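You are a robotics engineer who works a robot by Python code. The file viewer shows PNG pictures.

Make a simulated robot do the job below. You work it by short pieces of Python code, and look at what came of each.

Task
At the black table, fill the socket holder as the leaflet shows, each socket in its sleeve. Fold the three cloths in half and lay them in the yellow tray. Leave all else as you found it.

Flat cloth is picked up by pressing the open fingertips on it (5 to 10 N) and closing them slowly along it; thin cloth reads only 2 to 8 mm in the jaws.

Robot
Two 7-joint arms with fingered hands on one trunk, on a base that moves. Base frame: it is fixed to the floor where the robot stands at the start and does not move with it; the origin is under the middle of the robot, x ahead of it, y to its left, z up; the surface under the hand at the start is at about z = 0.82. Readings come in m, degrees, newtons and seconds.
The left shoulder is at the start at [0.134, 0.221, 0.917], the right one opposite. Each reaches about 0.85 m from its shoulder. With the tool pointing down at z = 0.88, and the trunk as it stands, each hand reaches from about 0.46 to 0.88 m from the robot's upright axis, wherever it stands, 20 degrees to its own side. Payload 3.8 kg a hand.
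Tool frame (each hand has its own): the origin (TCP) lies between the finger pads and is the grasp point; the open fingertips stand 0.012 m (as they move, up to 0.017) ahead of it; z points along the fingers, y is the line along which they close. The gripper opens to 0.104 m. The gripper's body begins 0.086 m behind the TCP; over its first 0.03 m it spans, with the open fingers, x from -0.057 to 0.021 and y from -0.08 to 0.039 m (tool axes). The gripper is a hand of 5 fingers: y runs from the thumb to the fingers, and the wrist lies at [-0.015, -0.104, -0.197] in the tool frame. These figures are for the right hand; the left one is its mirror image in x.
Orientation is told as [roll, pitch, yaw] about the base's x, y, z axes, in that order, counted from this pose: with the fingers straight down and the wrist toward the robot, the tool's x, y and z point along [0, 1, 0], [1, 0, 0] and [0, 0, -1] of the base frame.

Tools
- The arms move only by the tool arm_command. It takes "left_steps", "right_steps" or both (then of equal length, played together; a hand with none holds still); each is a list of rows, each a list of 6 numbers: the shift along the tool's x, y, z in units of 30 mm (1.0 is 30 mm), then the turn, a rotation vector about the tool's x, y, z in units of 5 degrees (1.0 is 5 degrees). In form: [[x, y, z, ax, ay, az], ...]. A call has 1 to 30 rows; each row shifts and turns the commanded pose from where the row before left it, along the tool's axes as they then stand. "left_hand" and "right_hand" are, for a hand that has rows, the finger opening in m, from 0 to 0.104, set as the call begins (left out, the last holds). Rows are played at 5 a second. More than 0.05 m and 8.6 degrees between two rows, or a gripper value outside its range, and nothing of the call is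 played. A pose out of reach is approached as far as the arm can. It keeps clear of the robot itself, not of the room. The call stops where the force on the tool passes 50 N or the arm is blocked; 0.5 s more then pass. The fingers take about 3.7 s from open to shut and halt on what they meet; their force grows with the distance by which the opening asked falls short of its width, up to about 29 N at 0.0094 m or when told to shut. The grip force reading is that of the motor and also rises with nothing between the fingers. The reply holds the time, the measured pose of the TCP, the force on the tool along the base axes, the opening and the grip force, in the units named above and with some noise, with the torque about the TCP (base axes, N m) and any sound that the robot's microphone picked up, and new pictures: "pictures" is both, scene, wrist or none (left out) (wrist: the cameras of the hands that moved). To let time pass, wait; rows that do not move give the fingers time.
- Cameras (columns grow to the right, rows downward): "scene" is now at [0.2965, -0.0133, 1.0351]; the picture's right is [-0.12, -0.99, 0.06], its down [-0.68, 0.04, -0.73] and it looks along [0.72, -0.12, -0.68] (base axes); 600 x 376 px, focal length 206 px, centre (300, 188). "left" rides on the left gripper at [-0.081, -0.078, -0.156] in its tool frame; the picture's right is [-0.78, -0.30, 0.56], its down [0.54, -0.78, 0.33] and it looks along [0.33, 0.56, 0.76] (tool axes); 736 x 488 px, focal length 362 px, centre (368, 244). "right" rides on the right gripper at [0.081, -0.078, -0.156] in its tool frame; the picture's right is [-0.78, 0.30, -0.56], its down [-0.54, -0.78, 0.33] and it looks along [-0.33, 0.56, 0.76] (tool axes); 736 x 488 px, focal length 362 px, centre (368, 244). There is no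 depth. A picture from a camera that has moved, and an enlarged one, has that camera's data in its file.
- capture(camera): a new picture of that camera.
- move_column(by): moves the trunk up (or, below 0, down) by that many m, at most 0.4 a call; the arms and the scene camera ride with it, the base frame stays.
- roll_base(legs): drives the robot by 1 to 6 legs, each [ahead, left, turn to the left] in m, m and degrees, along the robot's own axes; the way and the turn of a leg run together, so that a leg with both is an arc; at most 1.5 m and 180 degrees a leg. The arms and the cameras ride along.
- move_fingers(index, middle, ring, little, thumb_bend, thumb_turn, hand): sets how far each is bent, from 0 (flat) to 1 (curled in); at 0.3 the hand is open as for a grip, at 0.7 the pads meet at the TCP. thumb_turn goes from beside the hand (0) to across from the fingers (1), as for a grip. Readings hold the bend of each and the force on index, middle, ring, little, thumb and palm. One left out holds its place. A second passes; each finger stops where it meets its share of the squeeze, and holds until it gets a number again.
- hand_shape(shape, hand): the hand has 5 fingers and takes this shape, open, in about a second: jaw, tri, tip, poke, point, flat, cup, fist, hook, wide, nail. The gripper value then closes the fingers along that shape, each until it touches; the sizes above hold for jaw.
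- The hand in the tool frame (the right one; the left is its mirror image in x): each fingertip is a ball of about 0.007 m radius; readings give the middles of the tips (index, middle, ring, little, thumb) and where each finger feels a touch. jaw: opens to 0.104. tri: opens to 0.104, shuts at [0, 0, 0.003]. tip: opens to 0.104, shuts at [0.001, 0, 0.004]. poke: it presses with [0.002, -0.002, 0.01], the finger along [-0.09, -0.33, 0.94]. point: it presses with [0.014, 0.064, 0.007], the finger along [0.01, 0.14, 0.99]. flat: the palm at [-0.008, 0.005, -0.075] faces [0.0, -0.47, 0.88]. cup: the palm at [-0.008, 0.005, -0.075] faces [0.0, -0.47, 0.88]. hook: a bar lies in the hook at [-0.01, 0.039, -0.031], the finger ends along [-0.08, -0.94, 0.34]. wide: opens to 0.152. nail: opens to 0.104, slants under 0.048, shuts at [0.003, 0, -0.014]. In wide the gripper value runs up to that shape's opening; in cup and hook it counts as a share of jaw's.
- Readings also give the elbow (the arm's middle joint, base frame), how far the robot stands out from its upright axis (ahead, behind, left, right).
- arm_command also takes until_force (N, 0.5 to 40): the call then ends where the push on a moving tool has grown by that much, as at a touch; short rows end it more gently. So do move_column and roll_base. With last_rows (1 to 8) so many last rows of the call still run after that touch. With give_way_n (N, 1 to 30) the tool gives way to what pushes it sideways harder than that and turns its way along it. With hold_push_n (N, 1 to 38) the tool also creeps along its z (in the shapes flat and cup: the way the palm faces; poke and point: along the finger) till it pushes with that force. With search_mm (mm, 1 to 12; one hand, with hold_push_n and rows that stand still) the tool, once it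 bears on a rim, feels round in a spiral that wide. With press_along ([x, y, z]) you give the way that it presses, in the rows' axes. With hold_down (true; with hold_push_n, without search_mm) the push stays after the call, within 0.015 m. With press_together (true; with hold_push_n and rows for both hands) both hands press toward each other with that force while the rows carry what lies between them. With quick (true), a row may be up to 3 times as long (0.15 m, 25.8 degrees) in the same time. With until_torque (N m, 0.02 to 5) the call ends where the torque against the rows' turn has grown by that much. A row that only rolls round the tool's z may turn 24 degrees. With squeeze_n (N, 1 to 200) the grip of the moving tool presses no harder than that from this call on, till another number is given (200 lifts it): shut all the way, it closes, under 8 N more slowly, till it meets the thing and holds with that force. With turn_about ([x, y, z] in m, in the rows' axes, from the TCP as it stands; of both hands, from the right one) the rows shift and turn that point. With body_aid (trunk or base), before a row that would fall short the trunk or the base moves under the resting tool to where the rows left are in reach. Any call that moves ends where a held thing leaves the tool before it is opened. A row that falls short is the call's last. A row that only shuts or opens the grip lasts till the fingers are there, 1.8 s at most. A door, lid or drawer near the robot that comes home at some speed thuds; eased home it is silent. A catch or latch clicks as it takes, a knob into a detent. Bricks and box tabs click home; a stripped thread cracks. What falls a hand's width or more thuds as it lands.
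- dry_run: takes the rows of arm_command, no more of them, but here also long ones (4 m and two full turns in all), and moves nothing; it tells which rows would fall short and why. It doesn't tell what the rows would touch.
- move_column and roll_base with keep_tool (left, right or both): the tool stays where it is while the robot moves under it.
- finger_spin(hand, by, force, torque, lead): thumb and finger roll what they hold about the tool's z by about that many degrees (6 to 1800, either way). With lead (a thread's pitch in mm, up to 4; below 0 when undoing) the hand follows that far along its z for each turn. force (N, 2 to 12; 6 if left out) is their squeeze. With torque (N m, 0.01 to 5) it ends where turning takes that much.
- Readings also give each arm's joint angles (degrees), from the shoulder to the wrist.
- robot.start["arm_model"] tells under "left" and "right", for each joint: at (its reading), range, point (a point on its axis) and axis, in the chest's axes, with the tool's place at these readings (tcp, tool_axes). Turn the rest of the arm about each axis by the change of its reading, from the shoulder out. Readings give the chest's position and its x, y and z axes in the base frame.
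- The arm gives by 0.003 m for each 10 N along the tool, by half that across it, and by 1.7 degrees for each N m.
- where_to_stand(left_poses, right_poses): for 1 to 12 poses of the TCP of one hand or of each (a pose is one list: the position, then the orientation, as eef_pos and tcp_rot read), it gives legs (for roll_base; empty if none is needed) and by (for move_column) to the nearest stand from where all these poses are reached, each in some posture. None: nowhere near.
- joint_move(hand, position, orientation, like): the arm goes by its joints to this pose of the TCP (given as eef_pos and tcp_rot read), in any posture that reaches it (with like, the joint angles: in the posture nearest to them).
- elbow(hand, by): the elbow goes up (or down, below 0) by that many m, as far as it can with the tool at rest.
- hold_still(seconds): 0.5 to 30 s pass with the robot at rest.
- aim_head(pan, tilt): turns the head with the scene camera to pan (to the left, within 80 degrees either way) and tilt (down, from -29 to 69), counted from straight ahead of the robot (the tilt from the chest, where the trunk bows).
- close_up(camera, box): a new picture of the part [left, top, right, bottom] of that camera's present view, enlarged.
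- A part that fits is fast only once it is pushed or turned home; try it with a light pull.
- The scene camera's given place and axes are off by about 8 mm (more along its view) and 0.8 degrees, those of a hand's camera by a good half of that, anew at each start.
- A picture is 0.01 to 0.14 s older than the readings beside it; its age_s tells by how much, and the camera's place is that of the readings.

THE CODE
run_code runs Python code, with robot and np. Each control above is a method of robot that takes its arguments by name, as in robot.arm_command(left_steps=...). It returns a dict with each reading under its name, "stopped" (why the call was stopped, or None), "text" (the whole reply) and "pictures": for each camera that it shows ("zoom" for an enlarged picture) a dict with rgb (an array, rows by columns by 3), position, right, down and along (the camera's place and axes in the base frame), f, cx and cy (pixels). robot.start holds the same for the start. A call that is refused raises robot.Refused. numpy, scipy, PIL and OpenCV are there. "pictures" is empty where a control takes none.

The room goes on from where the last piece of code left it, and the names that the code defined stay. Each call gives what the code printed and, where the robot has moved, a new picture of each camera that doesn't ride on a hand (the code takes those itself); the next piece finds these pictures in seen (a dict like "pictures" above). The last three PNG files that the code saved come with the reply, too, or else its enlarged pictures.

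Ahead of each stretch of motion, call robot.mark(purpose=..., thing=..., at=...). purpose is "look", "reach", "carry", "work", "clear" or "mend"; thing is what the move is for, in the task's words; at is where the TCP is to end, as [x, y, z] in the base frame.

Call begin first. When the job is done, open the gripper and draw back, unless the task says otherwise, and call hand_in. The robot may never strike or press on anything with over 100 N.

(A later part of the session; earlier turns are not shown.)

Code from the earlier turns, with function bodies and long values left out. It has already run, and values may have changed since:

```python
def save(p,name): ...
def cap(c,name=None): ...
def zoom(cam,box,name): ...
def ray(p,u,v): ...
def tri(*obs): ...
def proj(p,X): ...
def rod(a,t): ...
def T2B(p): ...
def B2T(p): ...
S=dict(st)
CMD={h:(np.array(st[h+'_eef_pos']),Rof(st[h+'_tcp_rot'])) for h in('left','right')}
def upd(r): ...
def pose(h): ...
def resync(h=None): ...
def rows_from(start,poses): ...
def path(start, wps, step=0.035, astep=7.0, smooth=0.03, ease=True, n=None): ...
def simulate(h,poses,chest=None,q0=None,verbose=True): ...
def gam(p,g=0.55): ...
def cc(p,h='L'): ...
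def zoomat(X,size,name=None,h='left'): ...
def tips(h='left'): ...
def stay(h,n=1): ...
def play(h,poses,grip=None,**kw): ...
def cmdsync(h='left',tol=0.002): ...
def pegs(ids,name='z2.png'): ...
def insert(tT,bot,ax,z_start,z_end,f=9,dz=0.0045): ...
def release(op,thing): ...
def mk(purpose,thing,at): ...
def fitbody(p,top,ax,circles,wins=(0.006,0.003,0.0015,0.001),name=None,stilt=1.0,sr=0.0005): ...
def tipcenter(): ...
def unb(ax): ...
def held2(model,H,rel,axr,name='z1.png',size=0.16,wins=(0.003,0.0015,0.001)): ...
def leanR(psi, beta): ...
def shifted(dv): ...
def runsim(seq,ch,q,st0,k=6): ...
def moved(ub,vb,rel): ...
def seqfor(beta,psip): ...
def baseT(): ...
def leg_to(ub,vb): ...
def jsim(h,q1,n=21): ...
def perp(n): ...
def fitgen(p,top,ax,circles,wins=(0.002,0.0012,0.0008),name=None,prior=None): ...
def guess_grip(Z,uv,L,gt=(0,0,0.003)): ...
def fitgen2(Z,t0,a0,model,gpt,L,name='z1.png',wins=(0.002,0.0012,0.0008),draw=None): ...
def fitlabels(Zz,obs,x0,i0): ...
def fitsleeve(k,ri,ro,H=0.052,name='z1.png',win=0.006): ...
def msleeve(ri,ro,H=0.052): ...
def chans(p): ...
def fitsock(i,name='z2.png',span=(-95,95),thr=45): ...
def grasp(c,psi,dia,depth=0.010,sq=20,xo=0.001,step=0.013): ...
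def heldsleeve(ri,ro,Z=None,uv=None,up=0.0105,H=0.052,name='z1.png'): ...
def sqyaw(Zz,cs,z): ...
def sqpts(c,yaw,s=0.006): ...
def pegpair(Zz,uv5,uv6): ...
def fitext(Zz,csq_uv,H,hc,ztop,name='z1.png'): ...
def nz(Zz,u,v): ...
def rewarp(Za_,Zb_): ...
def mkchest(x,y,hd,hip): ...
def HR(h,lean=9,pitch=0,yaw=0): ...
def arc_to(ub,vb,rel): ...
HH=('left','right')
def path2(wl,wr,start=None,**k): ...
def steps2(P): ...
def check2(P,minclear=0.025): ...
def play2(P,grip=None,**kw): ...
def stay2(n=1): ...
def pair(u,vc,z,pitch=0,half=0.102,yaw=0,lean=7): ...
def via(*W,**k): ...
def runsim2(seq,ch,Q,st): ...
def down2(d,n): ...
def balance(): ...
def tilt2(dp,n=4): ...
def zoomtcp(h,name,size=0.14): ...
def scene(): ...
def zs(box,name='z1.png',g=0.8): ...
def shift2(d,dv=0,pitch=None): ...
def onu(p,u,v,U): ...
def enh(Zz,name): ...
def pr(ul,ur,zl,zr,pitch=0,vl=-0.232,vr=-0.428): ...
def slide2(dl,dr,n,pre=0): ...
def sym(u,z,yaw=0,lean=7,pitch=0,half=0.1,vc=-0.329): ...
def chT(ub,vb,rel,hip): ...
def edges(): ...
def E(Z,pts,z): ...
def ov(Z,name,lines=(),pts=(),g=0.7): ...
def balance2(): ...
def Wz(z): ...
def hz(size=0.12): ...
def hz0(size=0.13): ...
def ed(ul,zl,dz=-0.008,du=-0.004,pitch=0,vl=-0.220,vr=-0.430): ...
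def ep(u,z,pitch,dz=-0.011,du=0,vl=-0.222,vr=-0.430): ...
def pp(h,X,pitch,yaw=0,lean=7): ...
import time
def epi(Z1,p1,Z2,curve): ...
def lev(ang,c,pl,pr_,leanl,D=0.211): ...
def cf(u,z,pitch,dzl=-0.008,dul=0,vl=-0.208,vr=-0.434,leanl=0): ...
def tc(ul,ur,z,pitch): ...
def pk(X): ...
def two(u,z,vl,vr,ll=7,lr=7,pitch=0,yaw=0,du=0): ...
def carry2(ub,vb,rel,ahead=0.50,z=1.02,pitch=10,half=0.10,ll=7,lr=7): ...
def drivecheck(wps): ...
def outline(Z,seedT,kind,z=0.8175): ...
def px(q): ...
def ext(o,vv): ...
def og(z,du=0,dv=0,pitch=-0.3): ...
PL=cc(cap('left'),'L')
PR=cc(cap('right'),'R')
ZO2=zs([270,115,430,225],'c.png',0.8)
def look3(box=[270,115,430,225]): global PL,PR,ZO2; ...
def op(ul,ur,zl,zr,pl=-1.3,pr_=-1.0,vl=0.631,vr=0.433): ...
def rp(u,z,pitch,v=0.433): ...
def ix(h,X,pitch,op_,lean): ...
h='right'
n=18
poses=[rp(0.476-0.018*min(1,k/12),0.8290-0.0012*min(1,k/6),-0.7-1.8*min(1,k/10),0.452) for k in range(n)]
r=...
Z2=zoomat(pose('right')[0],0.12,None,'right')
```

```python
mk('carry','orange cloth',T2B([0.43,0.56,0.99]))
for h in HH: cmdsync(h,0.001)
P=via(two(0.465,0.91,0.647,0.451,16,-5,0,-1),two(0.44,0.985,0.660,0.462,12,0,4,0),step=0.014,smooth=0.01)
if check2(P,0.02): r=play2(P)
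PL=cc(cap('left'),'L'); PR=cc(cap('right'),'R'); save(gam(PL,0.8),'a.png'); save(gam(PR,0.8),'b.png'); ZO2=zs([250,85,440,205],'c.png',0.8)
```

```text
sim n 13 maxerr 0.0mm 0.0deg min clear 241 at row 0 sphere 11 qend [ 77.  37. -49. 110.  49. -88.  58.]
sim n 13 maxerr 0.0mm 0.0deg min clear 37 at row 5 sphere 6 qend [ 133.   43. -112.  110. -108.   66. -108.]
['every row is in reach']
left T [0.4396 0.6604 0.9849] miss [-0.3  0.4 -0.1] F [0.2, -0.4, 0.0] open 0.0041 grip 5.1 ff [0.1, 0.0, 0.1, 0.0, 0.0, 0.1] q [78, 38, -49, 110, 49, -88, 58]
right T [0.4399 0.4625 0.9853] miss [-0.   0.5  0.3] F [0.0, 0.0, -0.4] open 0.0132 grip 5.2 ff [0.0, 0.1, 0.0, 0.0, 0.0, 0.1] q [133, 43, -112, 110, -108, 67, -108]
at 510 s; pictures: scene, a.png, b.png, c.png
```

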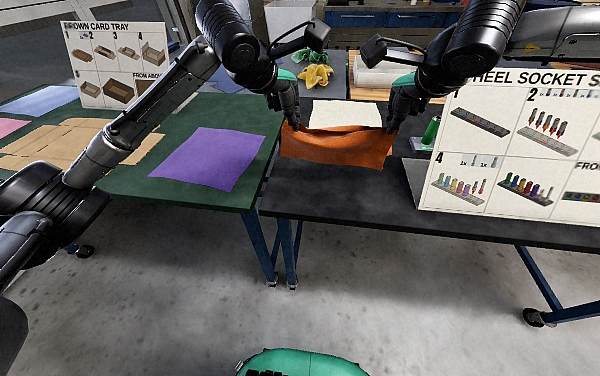

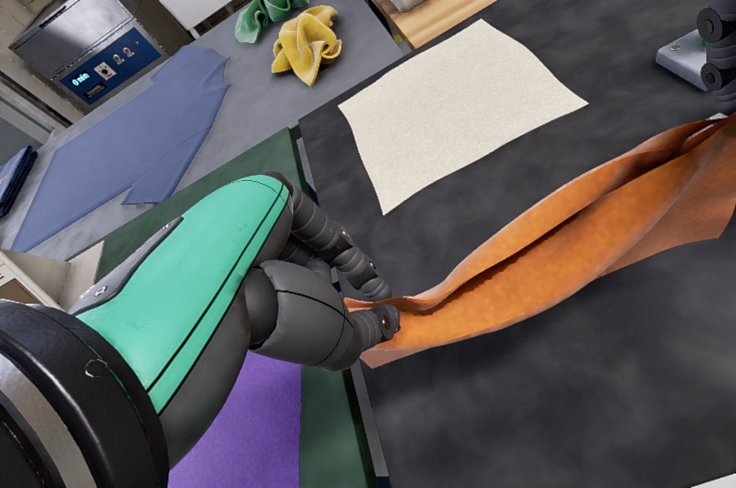

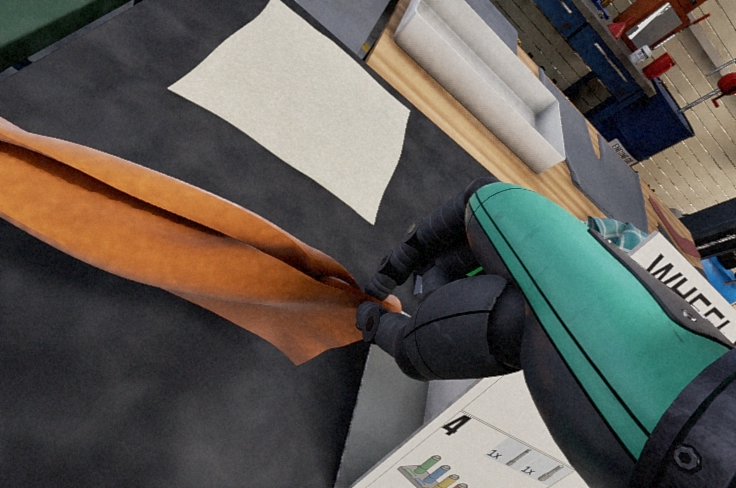

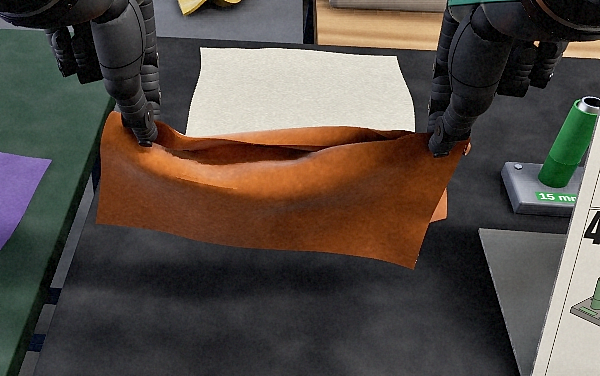

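```python
mk('work','orange cloth',T2B([0.44,0.565,0.99]))
for h in HH: cmdsync(h,0.001)
T0={h:(np.array(S[h+'_wrist_force']),np.array(S[h+'_wrist_torque'])) for h in HH}
P=via(two(0.44,0.985,0.672,0.460,9,3,4,0),step=0.003)
r=play2(P,until_force=1.5); print(r['stopped']); balance2()
PL=cc(cap('left'),'L'); PR=cc(cap('right'),'R'); save(gam(PL,0.8),'a.png'); save(gam(PR,0.8),'b.png'); ZO2=zs([250,85,440,205],'c.png',0.8)
```

```text
TEXT stopped in row 6 (left hand): the force on the tool changed by as much as was asked; the commanded pose now lies on the row's line, as far along as the tool got
left T [0.4402 0.6715 0.9849] miss [ 0.2 -0.6 -0.1] F [-0.1, -1.8, 0.0] open 0.0041 grip 5.6 ff [0.0, 0.0, 0.0, 0.0, 0.0, 0.0] q [79, 38, -50, 110, 48, -90, 57]
right T [0.4398 0.4597 0.9844] miss [-0.3 -0.3 -0.6] F [0.1, 1.1, -0.2] open 0.0132 grip 5.5 ff [0.0, 0.0, 0.1, 0.0, 0.1, 0.1] q [132, 46, -112, 110, -108, 64, -108]
stopped in row 6 (left hand): the force on the tool changed by as much as was asked; the commanded pose now lies on the row's line, as far along as the tool got
left F [-0.1296 -1.4259  0.    ] offset toward index 152.7 mm [[0.4483, 0.6699, 0.9825], [0.4323, 0.6709, 0.981]]
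right F [-0.0329  1.104   0.2   ] offset toward index -154.9 mm [[0.4551, 0.4612, 0.9828], [0.4388, 0.4608, 0.9835]]
at 513 s; pictures: scene, a.png, b.png, c.png
```

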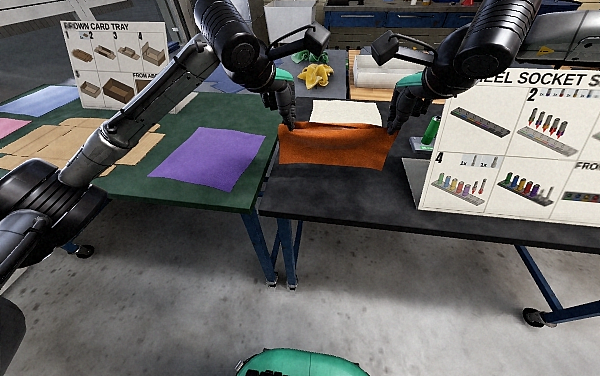

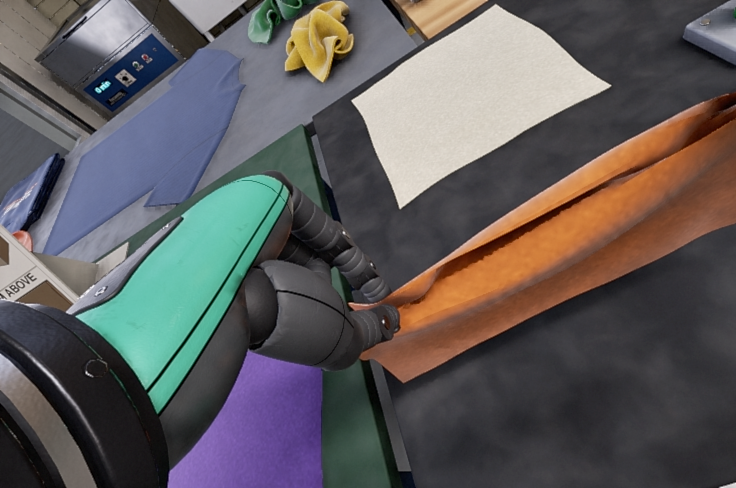

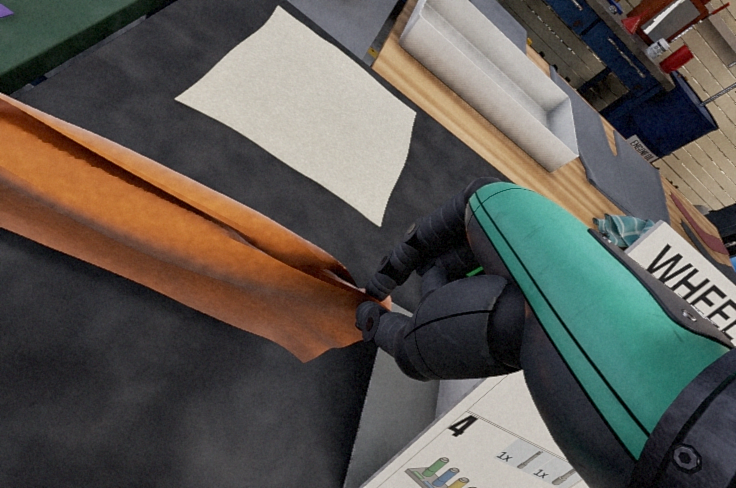

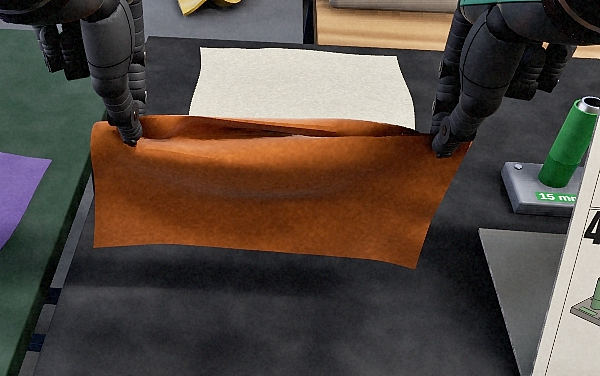

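```python
for nm,a in (('near-left corner',((ZO2,95,247),(PL,404,383))),('near-right corner',((ZO2,416,268),(PR,305,363)))):
    x,e=tri(*a); print(nm,B2T(x),e)
print('top-left',onu(ZO2,93,123,0.44),'top-right',onu(ZO2,471,142,0.447), 'mid top',onu(ZO2,280,138,0.43),'mid bottom',onu(ZO2,260,250,0.42))
Z1=zoomat(T2B([0.44,0.61,0.98]),0.16,None,'left'); save(gam(Z1,0.6),'a.png')
Z2=zoomat(T2B([0.44,0.50,0.98]),0.14,None,'right'); save(gam(Z2,0.6),'b.png')
u0,v0=proj(scene(),T2B([0.44,0.48,0.96])); Zs_=zs([int(u0-35),int(v0-22),int(u0+35),int(v0+22)],'c.png',0.55)
```

```text
near-left corner [0.4345 0.7092 0.8696] [0.0004, 0.0004]
near-right corner [0.4443 0.4474 0.8651] [0.002, 0.002]
top-left [0.44   0.7013 0.9814] top-right [0.447  0.4436 0.9786] mid top [0.43   0.5711 0.9841] mid bottom [0.42   0.5755 0.8927]
at 513 s; pictures: a.png, b.png, c.png
```

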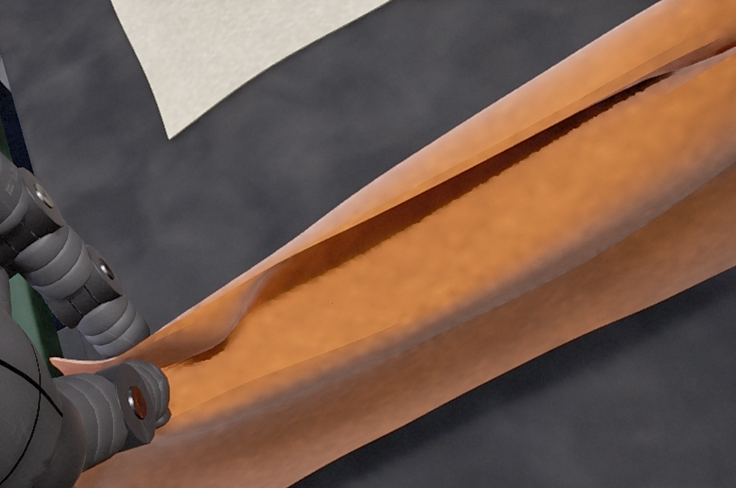

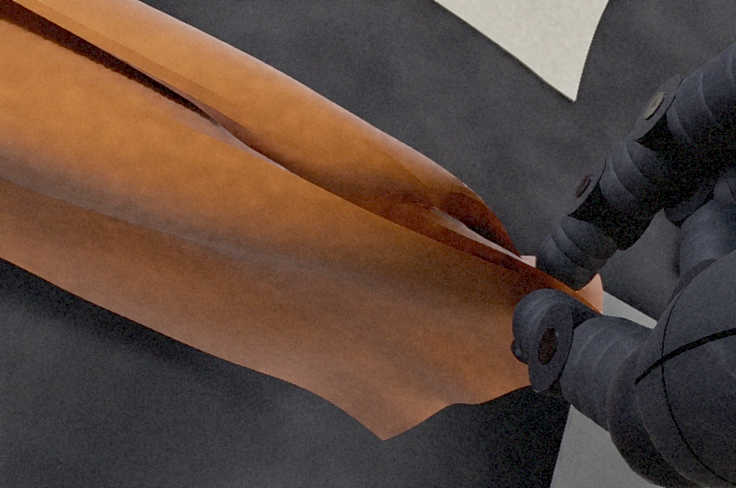

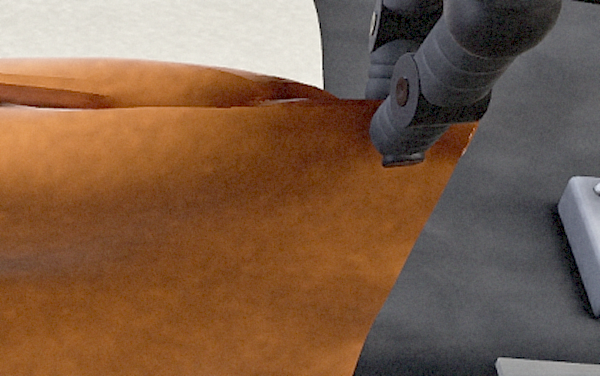

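```python
mk('carry','orange cloth',T2B([0.54,-0.345,1.03]))
for h in HH: cmdsync(h,0.001)
(ub,vb),rel=baseT()
P=via(carry2(ub,vb,rel,0.495,1.03,10,0.1035),step=0.025)
if check2(P,0.02): r=play2(P)
drivecheck([(-0.137,-0.34,0.8),(0.037,-0.4917,5.4)])
l1=leg_to(-0.135,-0.34); print(l1)
```

```text
sim n 6 maxerr 0.0mm 0.0deg min clear 283 at row 0 sphere 11 qend [  80.   45.  -45.  130.   51. -100.   65.]
sim n 6 maxerr 0.0mm 0.0deg min clear 42 at row 0 sphere 3 qend [ 140.   54. -108.  129. -109.   69.  -98.]
['every row is in reach']
left T [0.3567 0.6832 1.0307] miss [0.1 0.4 0.7] F [0.4, -0.6, 0.1] open 0.0041 grip 5.3 ff [0.0, 0.0, 0.0, 0.0, 0.0, 0.0] q [79, 45, -44, 130, 51, -100, 64]
right T [0.3597 0.4753 1.0296] miss [ 0.1 -0.6 -0.4] F [0.1, -0.2, -0.2] open 0.0132 grip 5.5 ff [0.0, 0.0, 0.0, 0.0, 0.1, 0.0] q [139, 55, -106, 130, -110, 70, -98]
[-0.137 -0.34   0.8  ] {'left': 82, 'right': 77}
[ 0.037  -0.4917  5.4   ] {'left': 124, 'right': 375}
[-0.010881303494931879, -0.9123410405654023, 0]
at 515 s; pictures: scene
```

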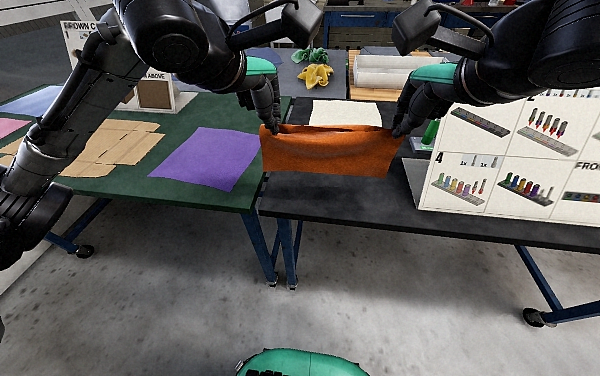

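```python
def legs_to(wps):
    (u0,v0),r0=baseT(); out=[]
    for ub,vb,rel in wps:
        th=np.radians(rel-r0); mid=np.radians((rel+r0)/2); d=rod([0,0,1],mid).T@[ub-u0,vb-v0,0]; k=(th/2)/np.sin(th/2) if abs(th)>1e-4 else 1
        out.append([round(float(d[0]*k),4),round(float(d[1]*k),4),round(float(rel-r0),2)]); u0,v0,r0=ub,vb,rel
    return out
legs=legs_to([(-0.137,-0.34,0.8),(0.037,-0.4917,5.4)]); print(legs)
r=upd(robot.roll_base(legs=legs)); resync(); print(r['stopped'],baseT(),[l for l in r['text'].split('\n') if ':' not in l or 'sound' in l or 'stop' in l],S['left_opening'],S['right_opening'])
PS=scene(); ZS=zs([200,90,420,228],'a.png')
```

```text
[[-0.0129, -0.9123, -0.0], [0.1656, -0.1609, 4.6]]
None (array([ 0.0259, -0.4884]), 4.800000000000001) ['stops so far: 1'] 0.0041 0.0132
at 523 s; pictures: scene, a.png
```

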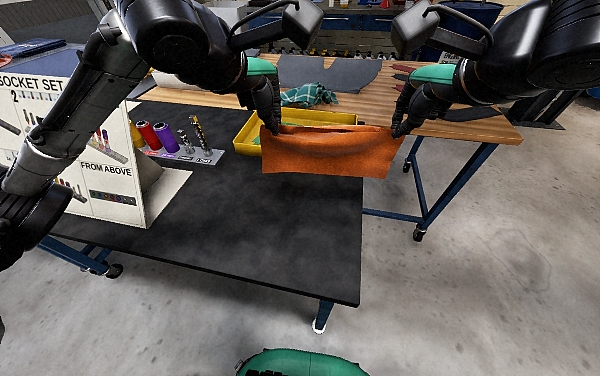

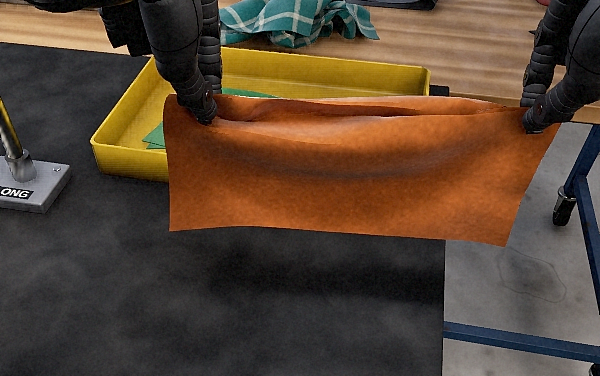

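```python
mk('mend','orange cloth',T2B([0.57,-0.36,1.15]))
for h in HH: cmdsync(h,0.001)
W={'left':(T2B([0.57,-0.36,1.15]),HR('left',0,22,0)),'right':(T2B([0.56,-0.495,1.01]),HR('right',35,5,0))}
P=via(W,step=0.025)
print([round(float(np.linalg.norm(a[0]-b[0])),3) for a,b in zip(P['left'],P['right'])])
if check2(P):
    r=play2(P)
    h='right'; cmdsync(h,0.001)
    r=play(h,stay(h,4)+path(CMD[h],[(T2B([0.545,-0.53,1.02]),HR(h,40,5,0))],step=0.015)+[(T2B([0.545,-0.53,1.02]),HR(h,40,5,0))]*3,grip=0.045)
    time.sleep(2)
def look4():
    global PL,PR,ZS
    time.sleep(0.5)
    PL=cc(cap('left'),'L'); PR=cc(cap('right'),'R'); save(gam(PL,0.7),'a.png'); save(gam(PR,0.7),'b.png')
    u0,v0=proj(scene(),T2B([0.57,-0.38,1.0])); ZS=zs([int(u0-160),10,int(u0+160),210],'c.png',0.7)
look4()
```

```text
cmd offset [ 0.0012 -0.001  -0.0005]
cmd offset [ 0.001  -0.0015 -0.0007]
[0.201, 0.192, 0.186, 0.184, 0.187, 0.192, 0.195]
sim n 7 maxerr 0.0mm 0.0deg min clear 116 at row 3 sphere 25 qend [  96.   33.  -48.  114.   45. -100.   52.]
sim n 7 maxerr 0.0mm 0.0deg min clear 429 at row 0 sphere 11 qend [ 126.   57. -105.  124. -115.   47.  -83.]
['every row is in reach']
left T [ 0.57   -0.3607  1.1499] miss [-0.1 -0.7 -0.1] F [0.3, -0.3, 0.2] open 0.0041 grip 5.4 ff [0.0, 0.0, 0.0, 0.0, 0.0, 0.0] q [96, 33, -47, 114, 44, -101, 52]
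right T [ 0.5599 -0.4945  1.0103] miss [-0.1  0.5  0.3] F [0.2, -0.3, -0.1] open 0.0132 grip 5.5 ff [0.1, 0.0, 0.0, 0.0, 0.0, 0.0] q [125, 57, -104, 124, -115, 48, -82]
at 531 s; pictures: scene, a.png, b.png, c.png
```

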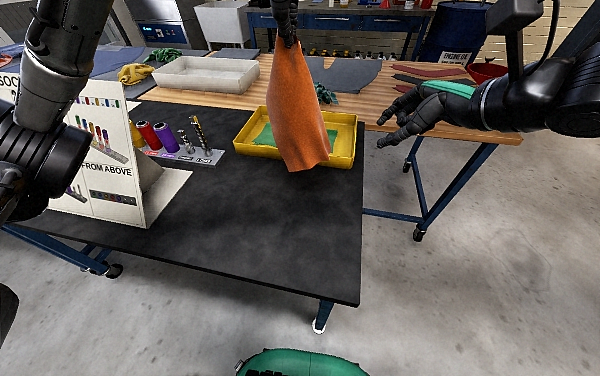

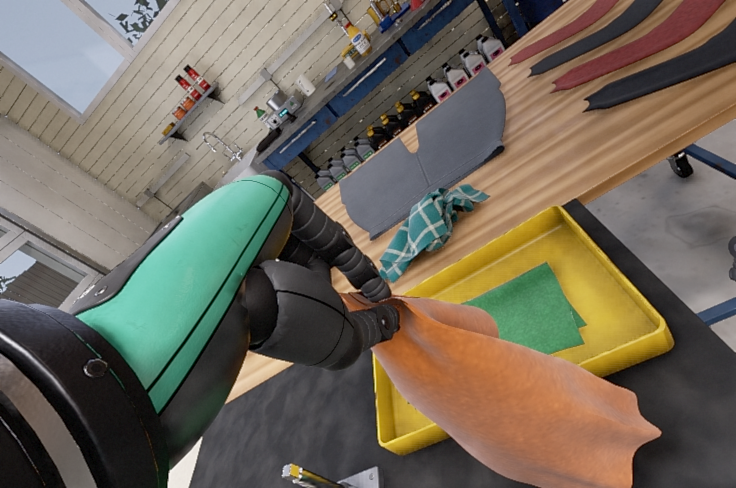

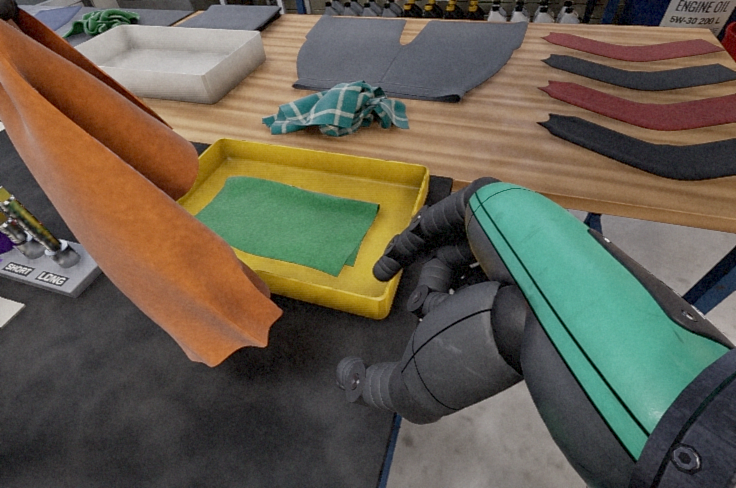

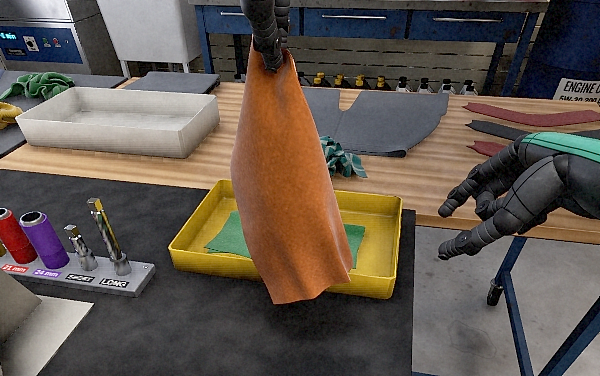

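```python
Zr=cc(zoom('right',[60,170,380,382],'b.png'),'R'); save(gam(Zr,0.7),'b.png')
Zl=cc(zoom('left',[400,280,714,488],'a.png'),'L'); save(gam(Zl,0.8),'a.png')
u0,v0=proj(scene(),T2B([0.54,-0.385,0.94])); Zs_=zs([int(u0-56),int(v0-35),int(u0+56),int(v0+35)],'c.png',0.6)
for nm,a in (('c1',((ZS,275,304),(PR,190,358))),('c1b',((ZS,275,304),(PR,213,367))),('c2',((ZS,351,281),(PR,267,346))),('c2b',((ZS,351,281),(PR,283,313))),('c2c',((ZS,351,281),(PL,661,433)))):
    x,e=tri(*a); print(nm,B2T(x),e)
```

```text
c1 [ 0.5389 -0.3543  0.8877] [0.004, 0.004]
c1b [ 0.5454 -0.3591  0.8731] [0.0137, 0.0137]
c2 [ 0.5491 -0.4421  0.9342] [0.0003, 0.0003]
c2b [ 0.5844 -0.436   0.9108] [0.0064, 0.0064]
c2c [ 0.5494 -0.441   0.9341] [0.0009, 0.0009]
at 531 s; pictures: b.png, a.png, c.png
```

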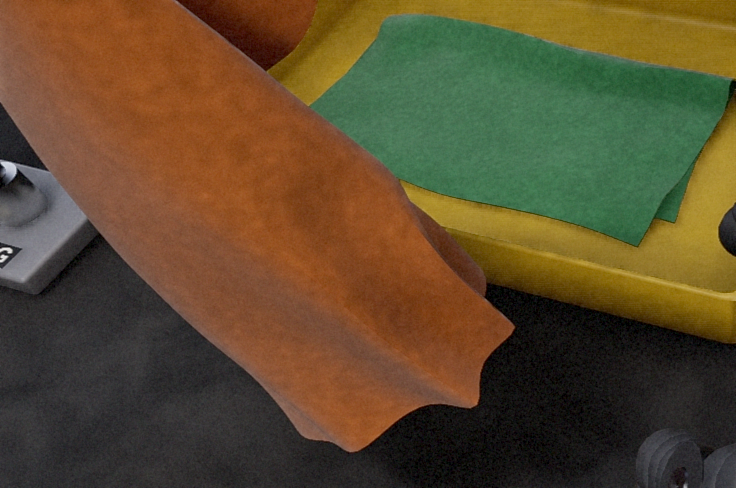

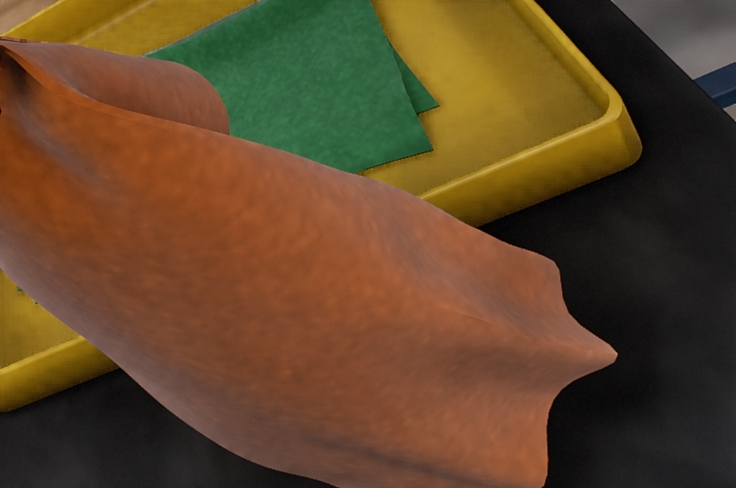

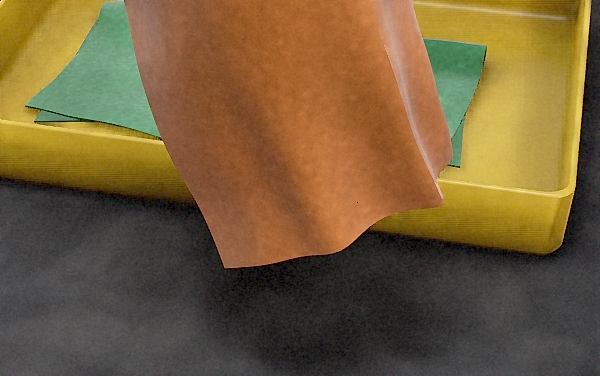

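```python
h='right'
for lean,yaw,pitch in [(115,0,0),(125,0,0),(135,0,0),(125,-25,0),(135,-25,0),(145,-25,0),(135,-45,0)]:
    Rg=HR(h,lean,pitch,yaw); G=np.array([0.55,-0.46,1.0]); 
    poses=path(CMD[h],[(T2B(G+[0,-0.03,-0.05]),Rg),(T2B(G),Rg)],step=0.03)
    o=simulate(h,poses,verbose=False); d=robot.dry_run(right_steps=rows_from(CMD[h],poses))
    print(lean,yaw,len(poses),'e%.0f'%(max(x[0] for x in o)*1000),np.round(o[-1][4]),'elbow',np.round(B2T(o[-1][5]),2),'wrist',np.round(G+B2T(Rg@[-0.015,-0.104,-0.197]),2),[l[:130] for l in d['text'].split('\n') if 'fingertips at' not in l])
```

```text
115 0 14 e0 [  26.   36.  -34.  114. -162.   -9.  -53.] elbow [ 0.21 -0.86  0.86] wrist [ 0.45 -0.63  0.9 ] ['every row is in reach']
125 0 16 e0 [  23.   29.  -33.  110. -161.  -17.  -55.] elbow [ 0.2  -0.83  0.84] wrist [ 0.45 -0.61  0.87] ['every row is in reach']
135 0 17 e0 [  21.   22.  -33.  105. -159.  -25.  -55.] elbow [ 0.19 -0.8   0.82] wrist [ 0.45 -0.59  0.85] ['every row is in reach']
125 -25 16 e0 [   4.   -0.  -22.  115. -163.   -9.  -89.] elbow [ 0.1 -0.7  0.8] wrist [ 0.39 -0.55  0.87] ['every row is in reach']
135 -25 17 e0 [   7.   -2.  -24.  108. -162.  -22.  -85.] elbow [ 0.11 -0.69  0.8 ] wrist [ 0.4  -0.53  0.85] ['every row is in reach']
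145 -25 19 e0 [  10.   -4.  -26.  100. -160.  -34.  -81.] elbow [ 0.13 -0.67  0.8 ] wrist [ 0.41 -0.51  0.83] ['every row is in reach']
135 -45 18 e0 [   2.  -18.  -23.  104. -162.  -32. -107.] elbow [ 0.09 -0.61  0.82] wrist [ 0.39 -0.48  0.85] ['every row is in reach']
at 531 s; pictures: scene
```

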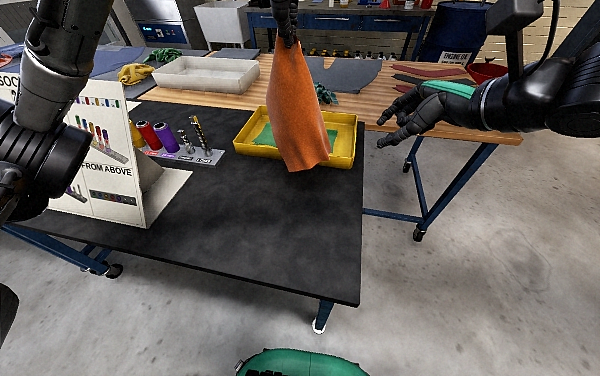

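```python
for h in HH: cmdsync(h,0.001)
RG=HR('right',115,0,0)
W1={'left':(T2B([0.57,-0.385,1.22]),HR('left',0,24,0)),'right':(T2B([0.545,-0.56,0.975]),HR('right',80,2,0))}
W2={'left':(T2B([0.57,-0.456,1.25]),HR('left',0,24,0)),'right':(T2B([0.545,-0.50,0.935]),RG)}
P=via(W1,W2,step=0.025)
if check2(P):
    r=play2(P); print([B2T(S[h+'_elbow']) for h in HH]); time.sleep(2); time.sleep(2)
    PL=cc(cap('left'),'L'); PR=cc(cap('right'),'R'); save(gam(PL,0.7),'a.png'); save(gam(PR,0.7),'b.png')
    u0,v0=proj(scene(),T2B([0.55,-0.49,1.0])); ZS=zs([int(u0-90),int(v0-60),int(u0+90),int(v0+53)],'c.png',0.7)
```

```text
sim n 12 maxerr 0.0mm 0.0deg min clear 118 at row 0 sphere 25 qend [ 113.   13.  -50.   94.   43. -106.   52.]
sim n 12 maxerr 0.0mm 0.0deg min clear 449 at row 11 sphere 4 qend [  54.   56.  -78.  108. -111.  -39.  -88.]
['every row is in reach']
left T [ 0.5706 -0.4553  1.2498] miss [ 0.7  0.6 -0.2] F [0.4, -0.1, 0.0] open 0.0041 grip 5.3 ff [0.0, 0.0, 0.0, 0.0, 0.0, 0.1] q [114, 13, -51, 93, 43, -106, 52]
right T [ 0.545  -0.5006  0.9346] miss [-0.1 -0.5 -0.4] F [0.1, -0.2, 0.2] open 0.044 grip 0.0 ff [0.0, 0.0, 0.1, 0.0, 0.0, 0.0] q [55, 57, -79, 108, -110, -40, -88]
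[array([ 0.3516, -0.1992,  1.171 ]), array([ 0.2639, -0.9229,  0.9608])]
at 536 s; pictures: scene, a.png, b.png, c.png
```

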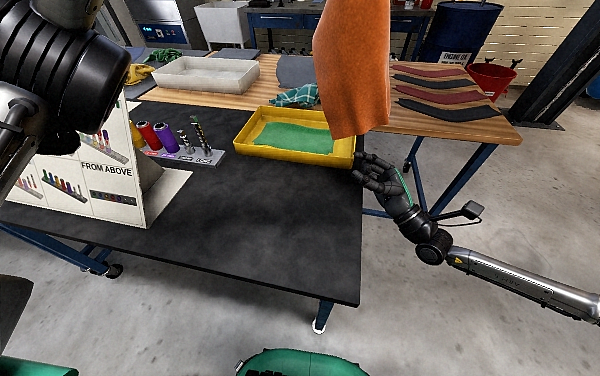

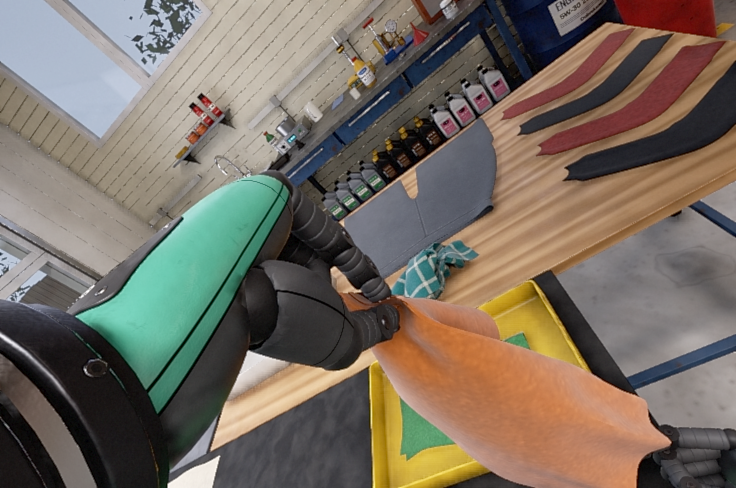

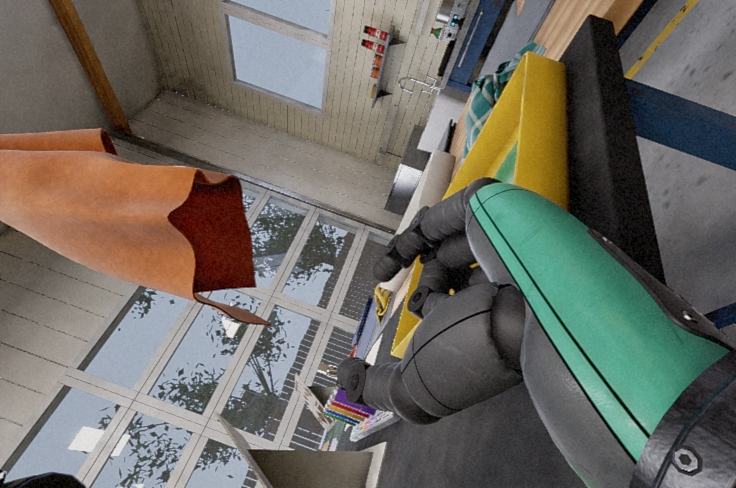

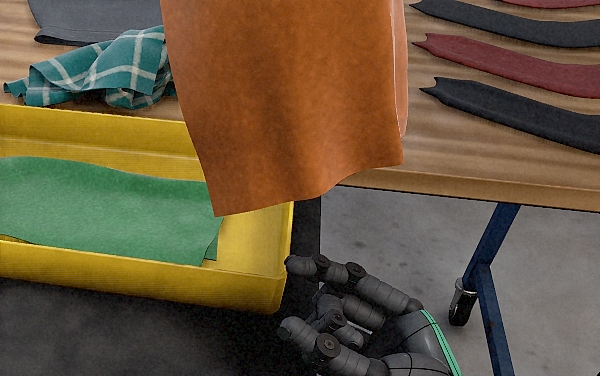

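```python
Zr=cc(zoom('right',[130,150,420,342],'b.png'),'R'); save(gam(Zr,0.6),'b.png')
C1,e=tri((ZS,215,216),(PR,267,323)); print(B2T(C1),e)
PLp=pose('left')[0]; R1=np.linalg.norm(C1-PLp); print(R1)
o_,d_=ray(PR,255,287)
for t in np.arange(0.16,0.30,0.015):
    X=o_+d_*t; print(round(t,3),np.round(B2T(X),4),round(float(np.linalg.norm(X-PLp)),4),np.round(proj(ZS,X)))
print(np.linalg.norm(C1-o_))
```

```text
[ 0.5423 -0.4429  0.9923] [0.0019, 0.0019]
0.25935307895747056
0.16 [ 0.5301 -0.5279  0.9874] 0.2753 [368. 249.]
0.175 [ 0.5354 -0.5144  0.9913] 0.2675 [344. 235.]
0.19 [ 0.5407 -0.501   0.9952] 0.2604 [321. 221.]
0.205 [ 0.5459 -0.4875  0.999 ] 0.254 [298. 208.]
0.22 [ 0.5512 -0.474   1.0029] 0.2483 [275. 194.]
0.235 [ 0.5565 -0.4605  1.0068] 0.2435 [252. 180.]
0.25 [ 0.5618 -0.447   1.0107] 0.2394 [230. 167.]
0.265 [ 0.5671 -0.4335  1.0146] 0.2363 [209. 154.]
0.28 [ 0.5723 -0.42    1.0184] 0.234 [187. 141.]
0.295 [ 0.5776 -0.4065  1.0223] 0.2328 [166. 129.]
0.24344119602189354
at 536 s; pictures: b.png
```

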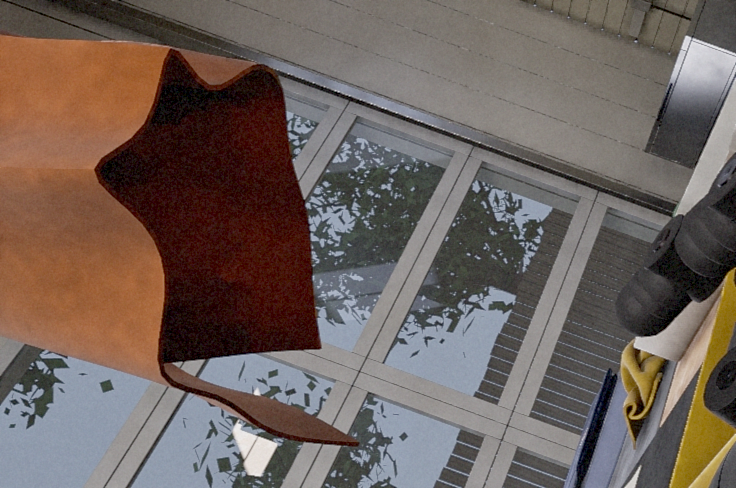

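```python
h='right'; cmdsync(h,0.001)
G=np.array([0.540,-0.452,1.0045]); zt=B2T(RG[:,2]); GT=G-0.004*zt
poses=path(CMD[h],[(T2B(GT+[0,-0.004,-0.035]),RG),(T2B(GT),RG)],step=0.014,smooth=0.008)
r=play(h,poses+[poses[-1]],grip=0.036); print(B2T(pose(h)[0]),S['right_joint angles']); time.sleep(1.5)
Zr=zoomat(T2B(G),0.14,None,'right'); save(gam(Zr,0.55),'b.png')
u0,v0=proj(scene(),T2B(G)); ZS=zs([int(u0-40),int(v0-28),int(u0+56),int(v0+32)],'c.png',0.6)
```

```text
[ 0.5401 -0.4556  1.003 ] [55.1, 53.2, -71.0, 116.2, -93.3, -29.5, -105.2]
at 538 s; pictures: scene, b.png, c.png
```

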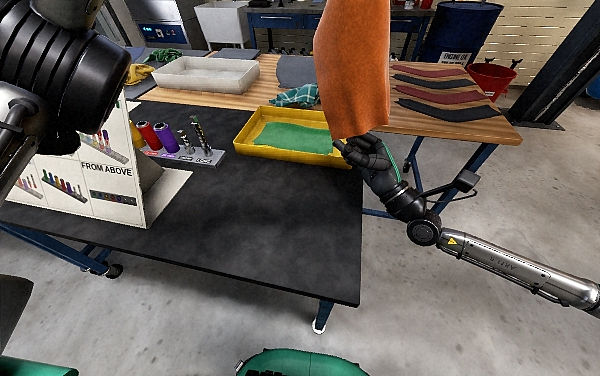

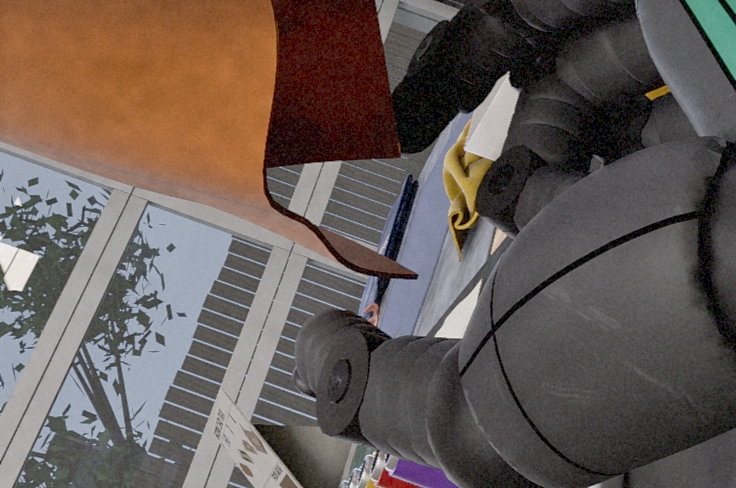

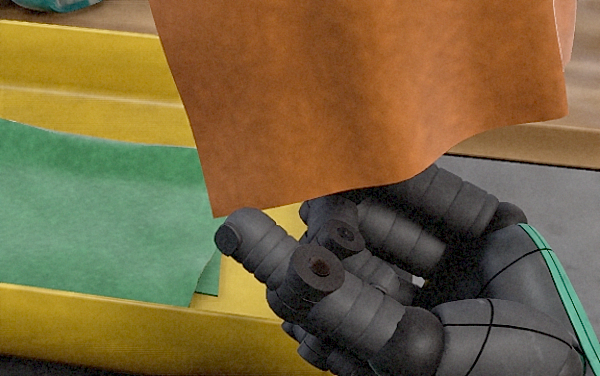

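```python
print('c1',[B2T(x) if i==0 else x for i,x in enumerate(tri((ZS,213,217),(Zr,417,276)))])
print('far',[B2T(x) if i==0 else x for i,x in enumerate(tri((PR,255,287),(Zr,399,157)))])
print([np.round(B2T(t),4).tolist() for t in tips(h)][::4])
```

```text
c1 [array([ 0.5406, -0.442 ,  0.9917]), [0.0017, 0.0017]]
far [array([ 0.5538, -0.4657,  1.005 ]), [0.0007, 0.0007]]
[[0.5659, -0.4525, 1.0048], [0.5157, -0.4524, 1.0046]]
at 538 s; pictures: none, as the robot has not moved
```

```python
cmdsync(h,0.001)
Wg=(T2B(GT+[0,0.0025,0.0005]),RG)
r=play(h,[Wg]*9,grip=0.0,squeeze_n=12); print(S['right_opening'],S['right_grip_force'],S['right_fingertips'][::4])
Zr=zoomat(T2B(G),0.14,None,'right'); save(gam(Zr,0.55),'b.png')
ZS=zs([int(u0-40),int(v0-28),int(u0+56),int(v0+32)],'c.png',0.6)
```

```text
0.0 3.3 [[0.0004, 0.0092, 0.0046], [0.0, -0.0059, 0.0037]]
at 540 s; pictures: scene, b.png, c.png
```

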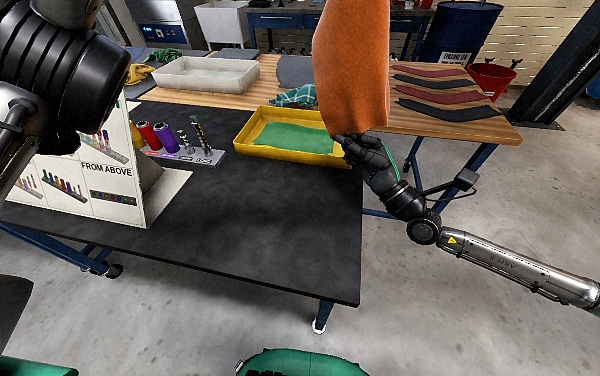

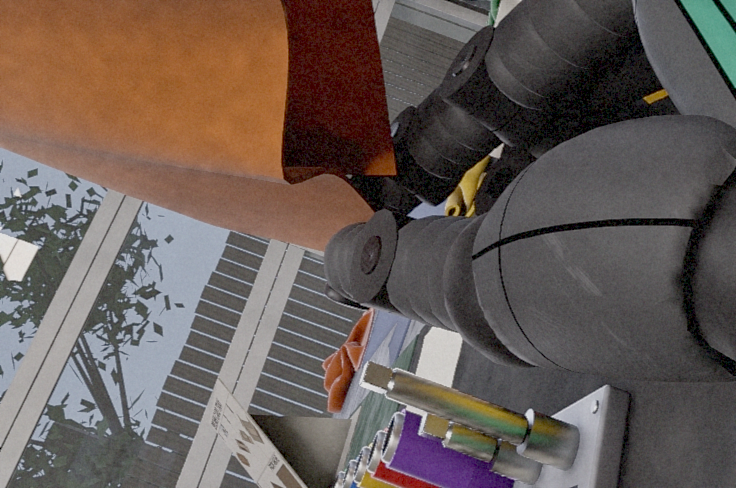

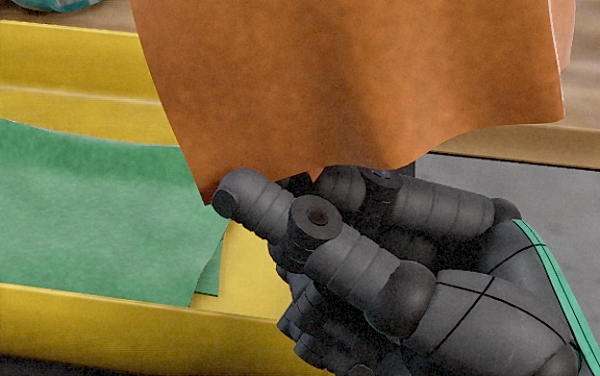

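```python
for h in HH: cmdsync(h,0.001)
def rot2(phi,c,ll,lr,pl,pr_,D=0.215):
    d=np.array([0,np.sin(np.radians(phi)),np.cos(np.radians(phi))])*D/2
    return {'left':(T2B(np.array(c)+d),HR('left',ll,pl,0)),'right':(T2B(np.array(c)-d),HR('right',lr,pr_,0))}
P=via(rot2(35,[0.56,-0.42,1.135],10,85,22,5),rot2(75,[0.57,-0.37,1.14],20,48,18,15),rot2(125,[0.585,-0.315,1.135],35,5,10,30,0.205),step=0.028,smooth=0.01)
print([round(float(np.linalg.norm(a[0]-b[0])),3) for a,b in zip(P['left'],P['right'])])
if check2(P):
    r=play2(P,squeeze_n=12)
    look4()
```

```text
cmd offset [-0.0004 -0.002  -0.0005]
[0.242, 0.229, 0.219, 0.212, 0.209, 0.203, 0.197, 0.194, 0.193, 0.196, 0.198, 0.195, 0.188, 0.185, 0.186, 0.192, 0.201, 0.205]
sim n 18 maxerr 0.0mm 0.0deg min clear 72 at row 17 sphere 8 qend [ 61.  49. -13. 104.  76. -78.  35.]
sim n 18 maxerr 310.5mm 8.9deg min clear 293 at row 15 sphere 11 qend [ 169.  -22. -146.  139.   37.  -61. -171.]
['every row is in reach']
left T [ 0.5863 -0.2315  1.0758] miss [ 1.2 -0.7 -0.4] F [0.2, -0.1, 0.0] open 0.0041 grip 5.3 ff [0.1, 0.1, 0.0, 0.0, 0.1, 0.0] q [61, 50, -14, 104, 78, -78, 35]
right T [ 0.586  -0.397   1.1942] miss [1.3 1.9 0.4] F [0.1, -0.1, -0.2] open 0.0 grip 11.9 ff [0.1, 0.0, 0.1, 0.1, 0.0, 0.0] q [118, 15, -70, 98, -138, 98, -105]
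at 547 s; pictures: scene, a.png, b.png, c.png
```

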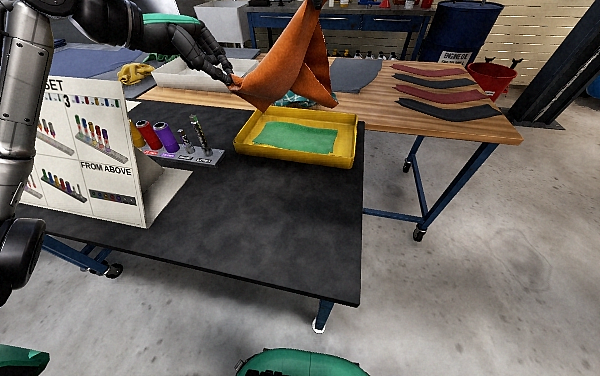

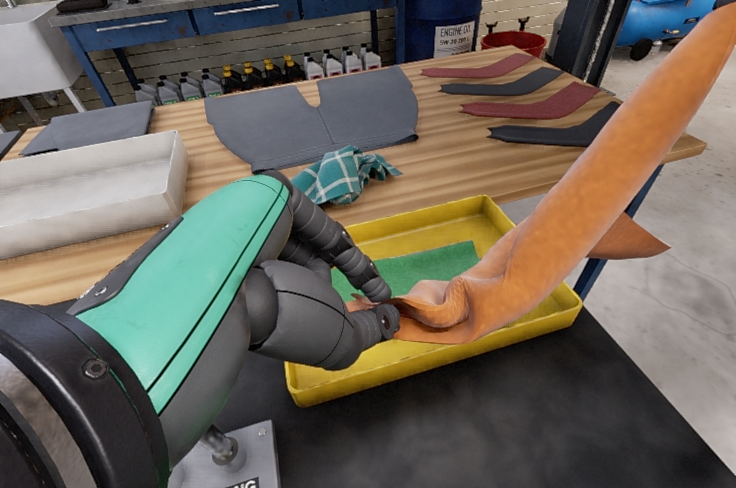

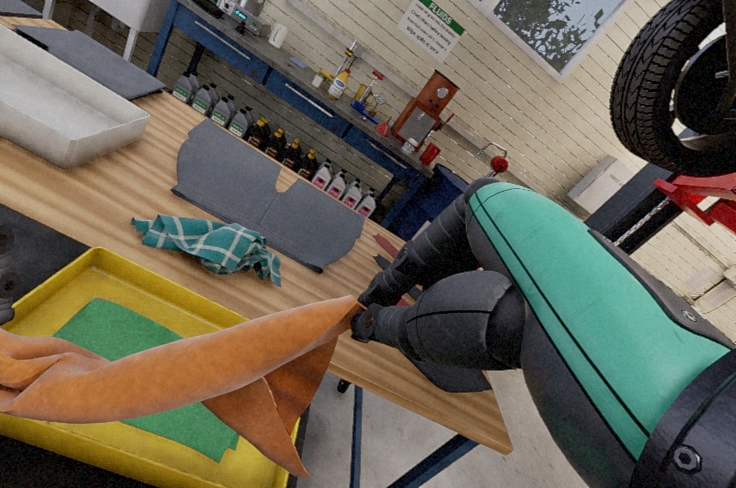

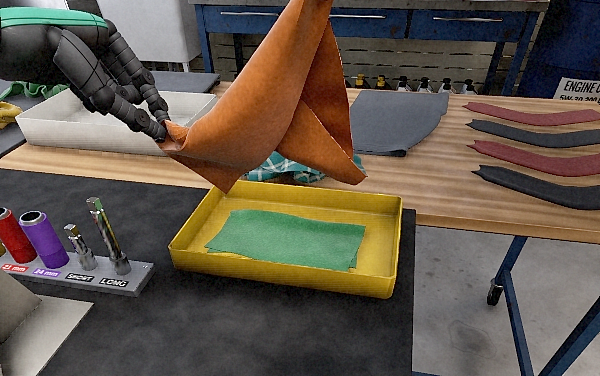

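```python
h='left'; cmdsync(h,0.001)
Wl=(T2B([0.575,-0.225,1.075]),HR(h,40,3,0))
r=play(h,stay(h,4)+path(CMD[h],[Wl],step=0.01)+[Wl]*3,grip=0.045)
r=upd(robot.hold_still(seconds=2.0)); resync(); time.sleep(2)
look4()
```

```text
cmd offset [-0.0009 -0.0006 -0.0002]
at 555 s; pictures: scene, a.png, b.png, c.png
```

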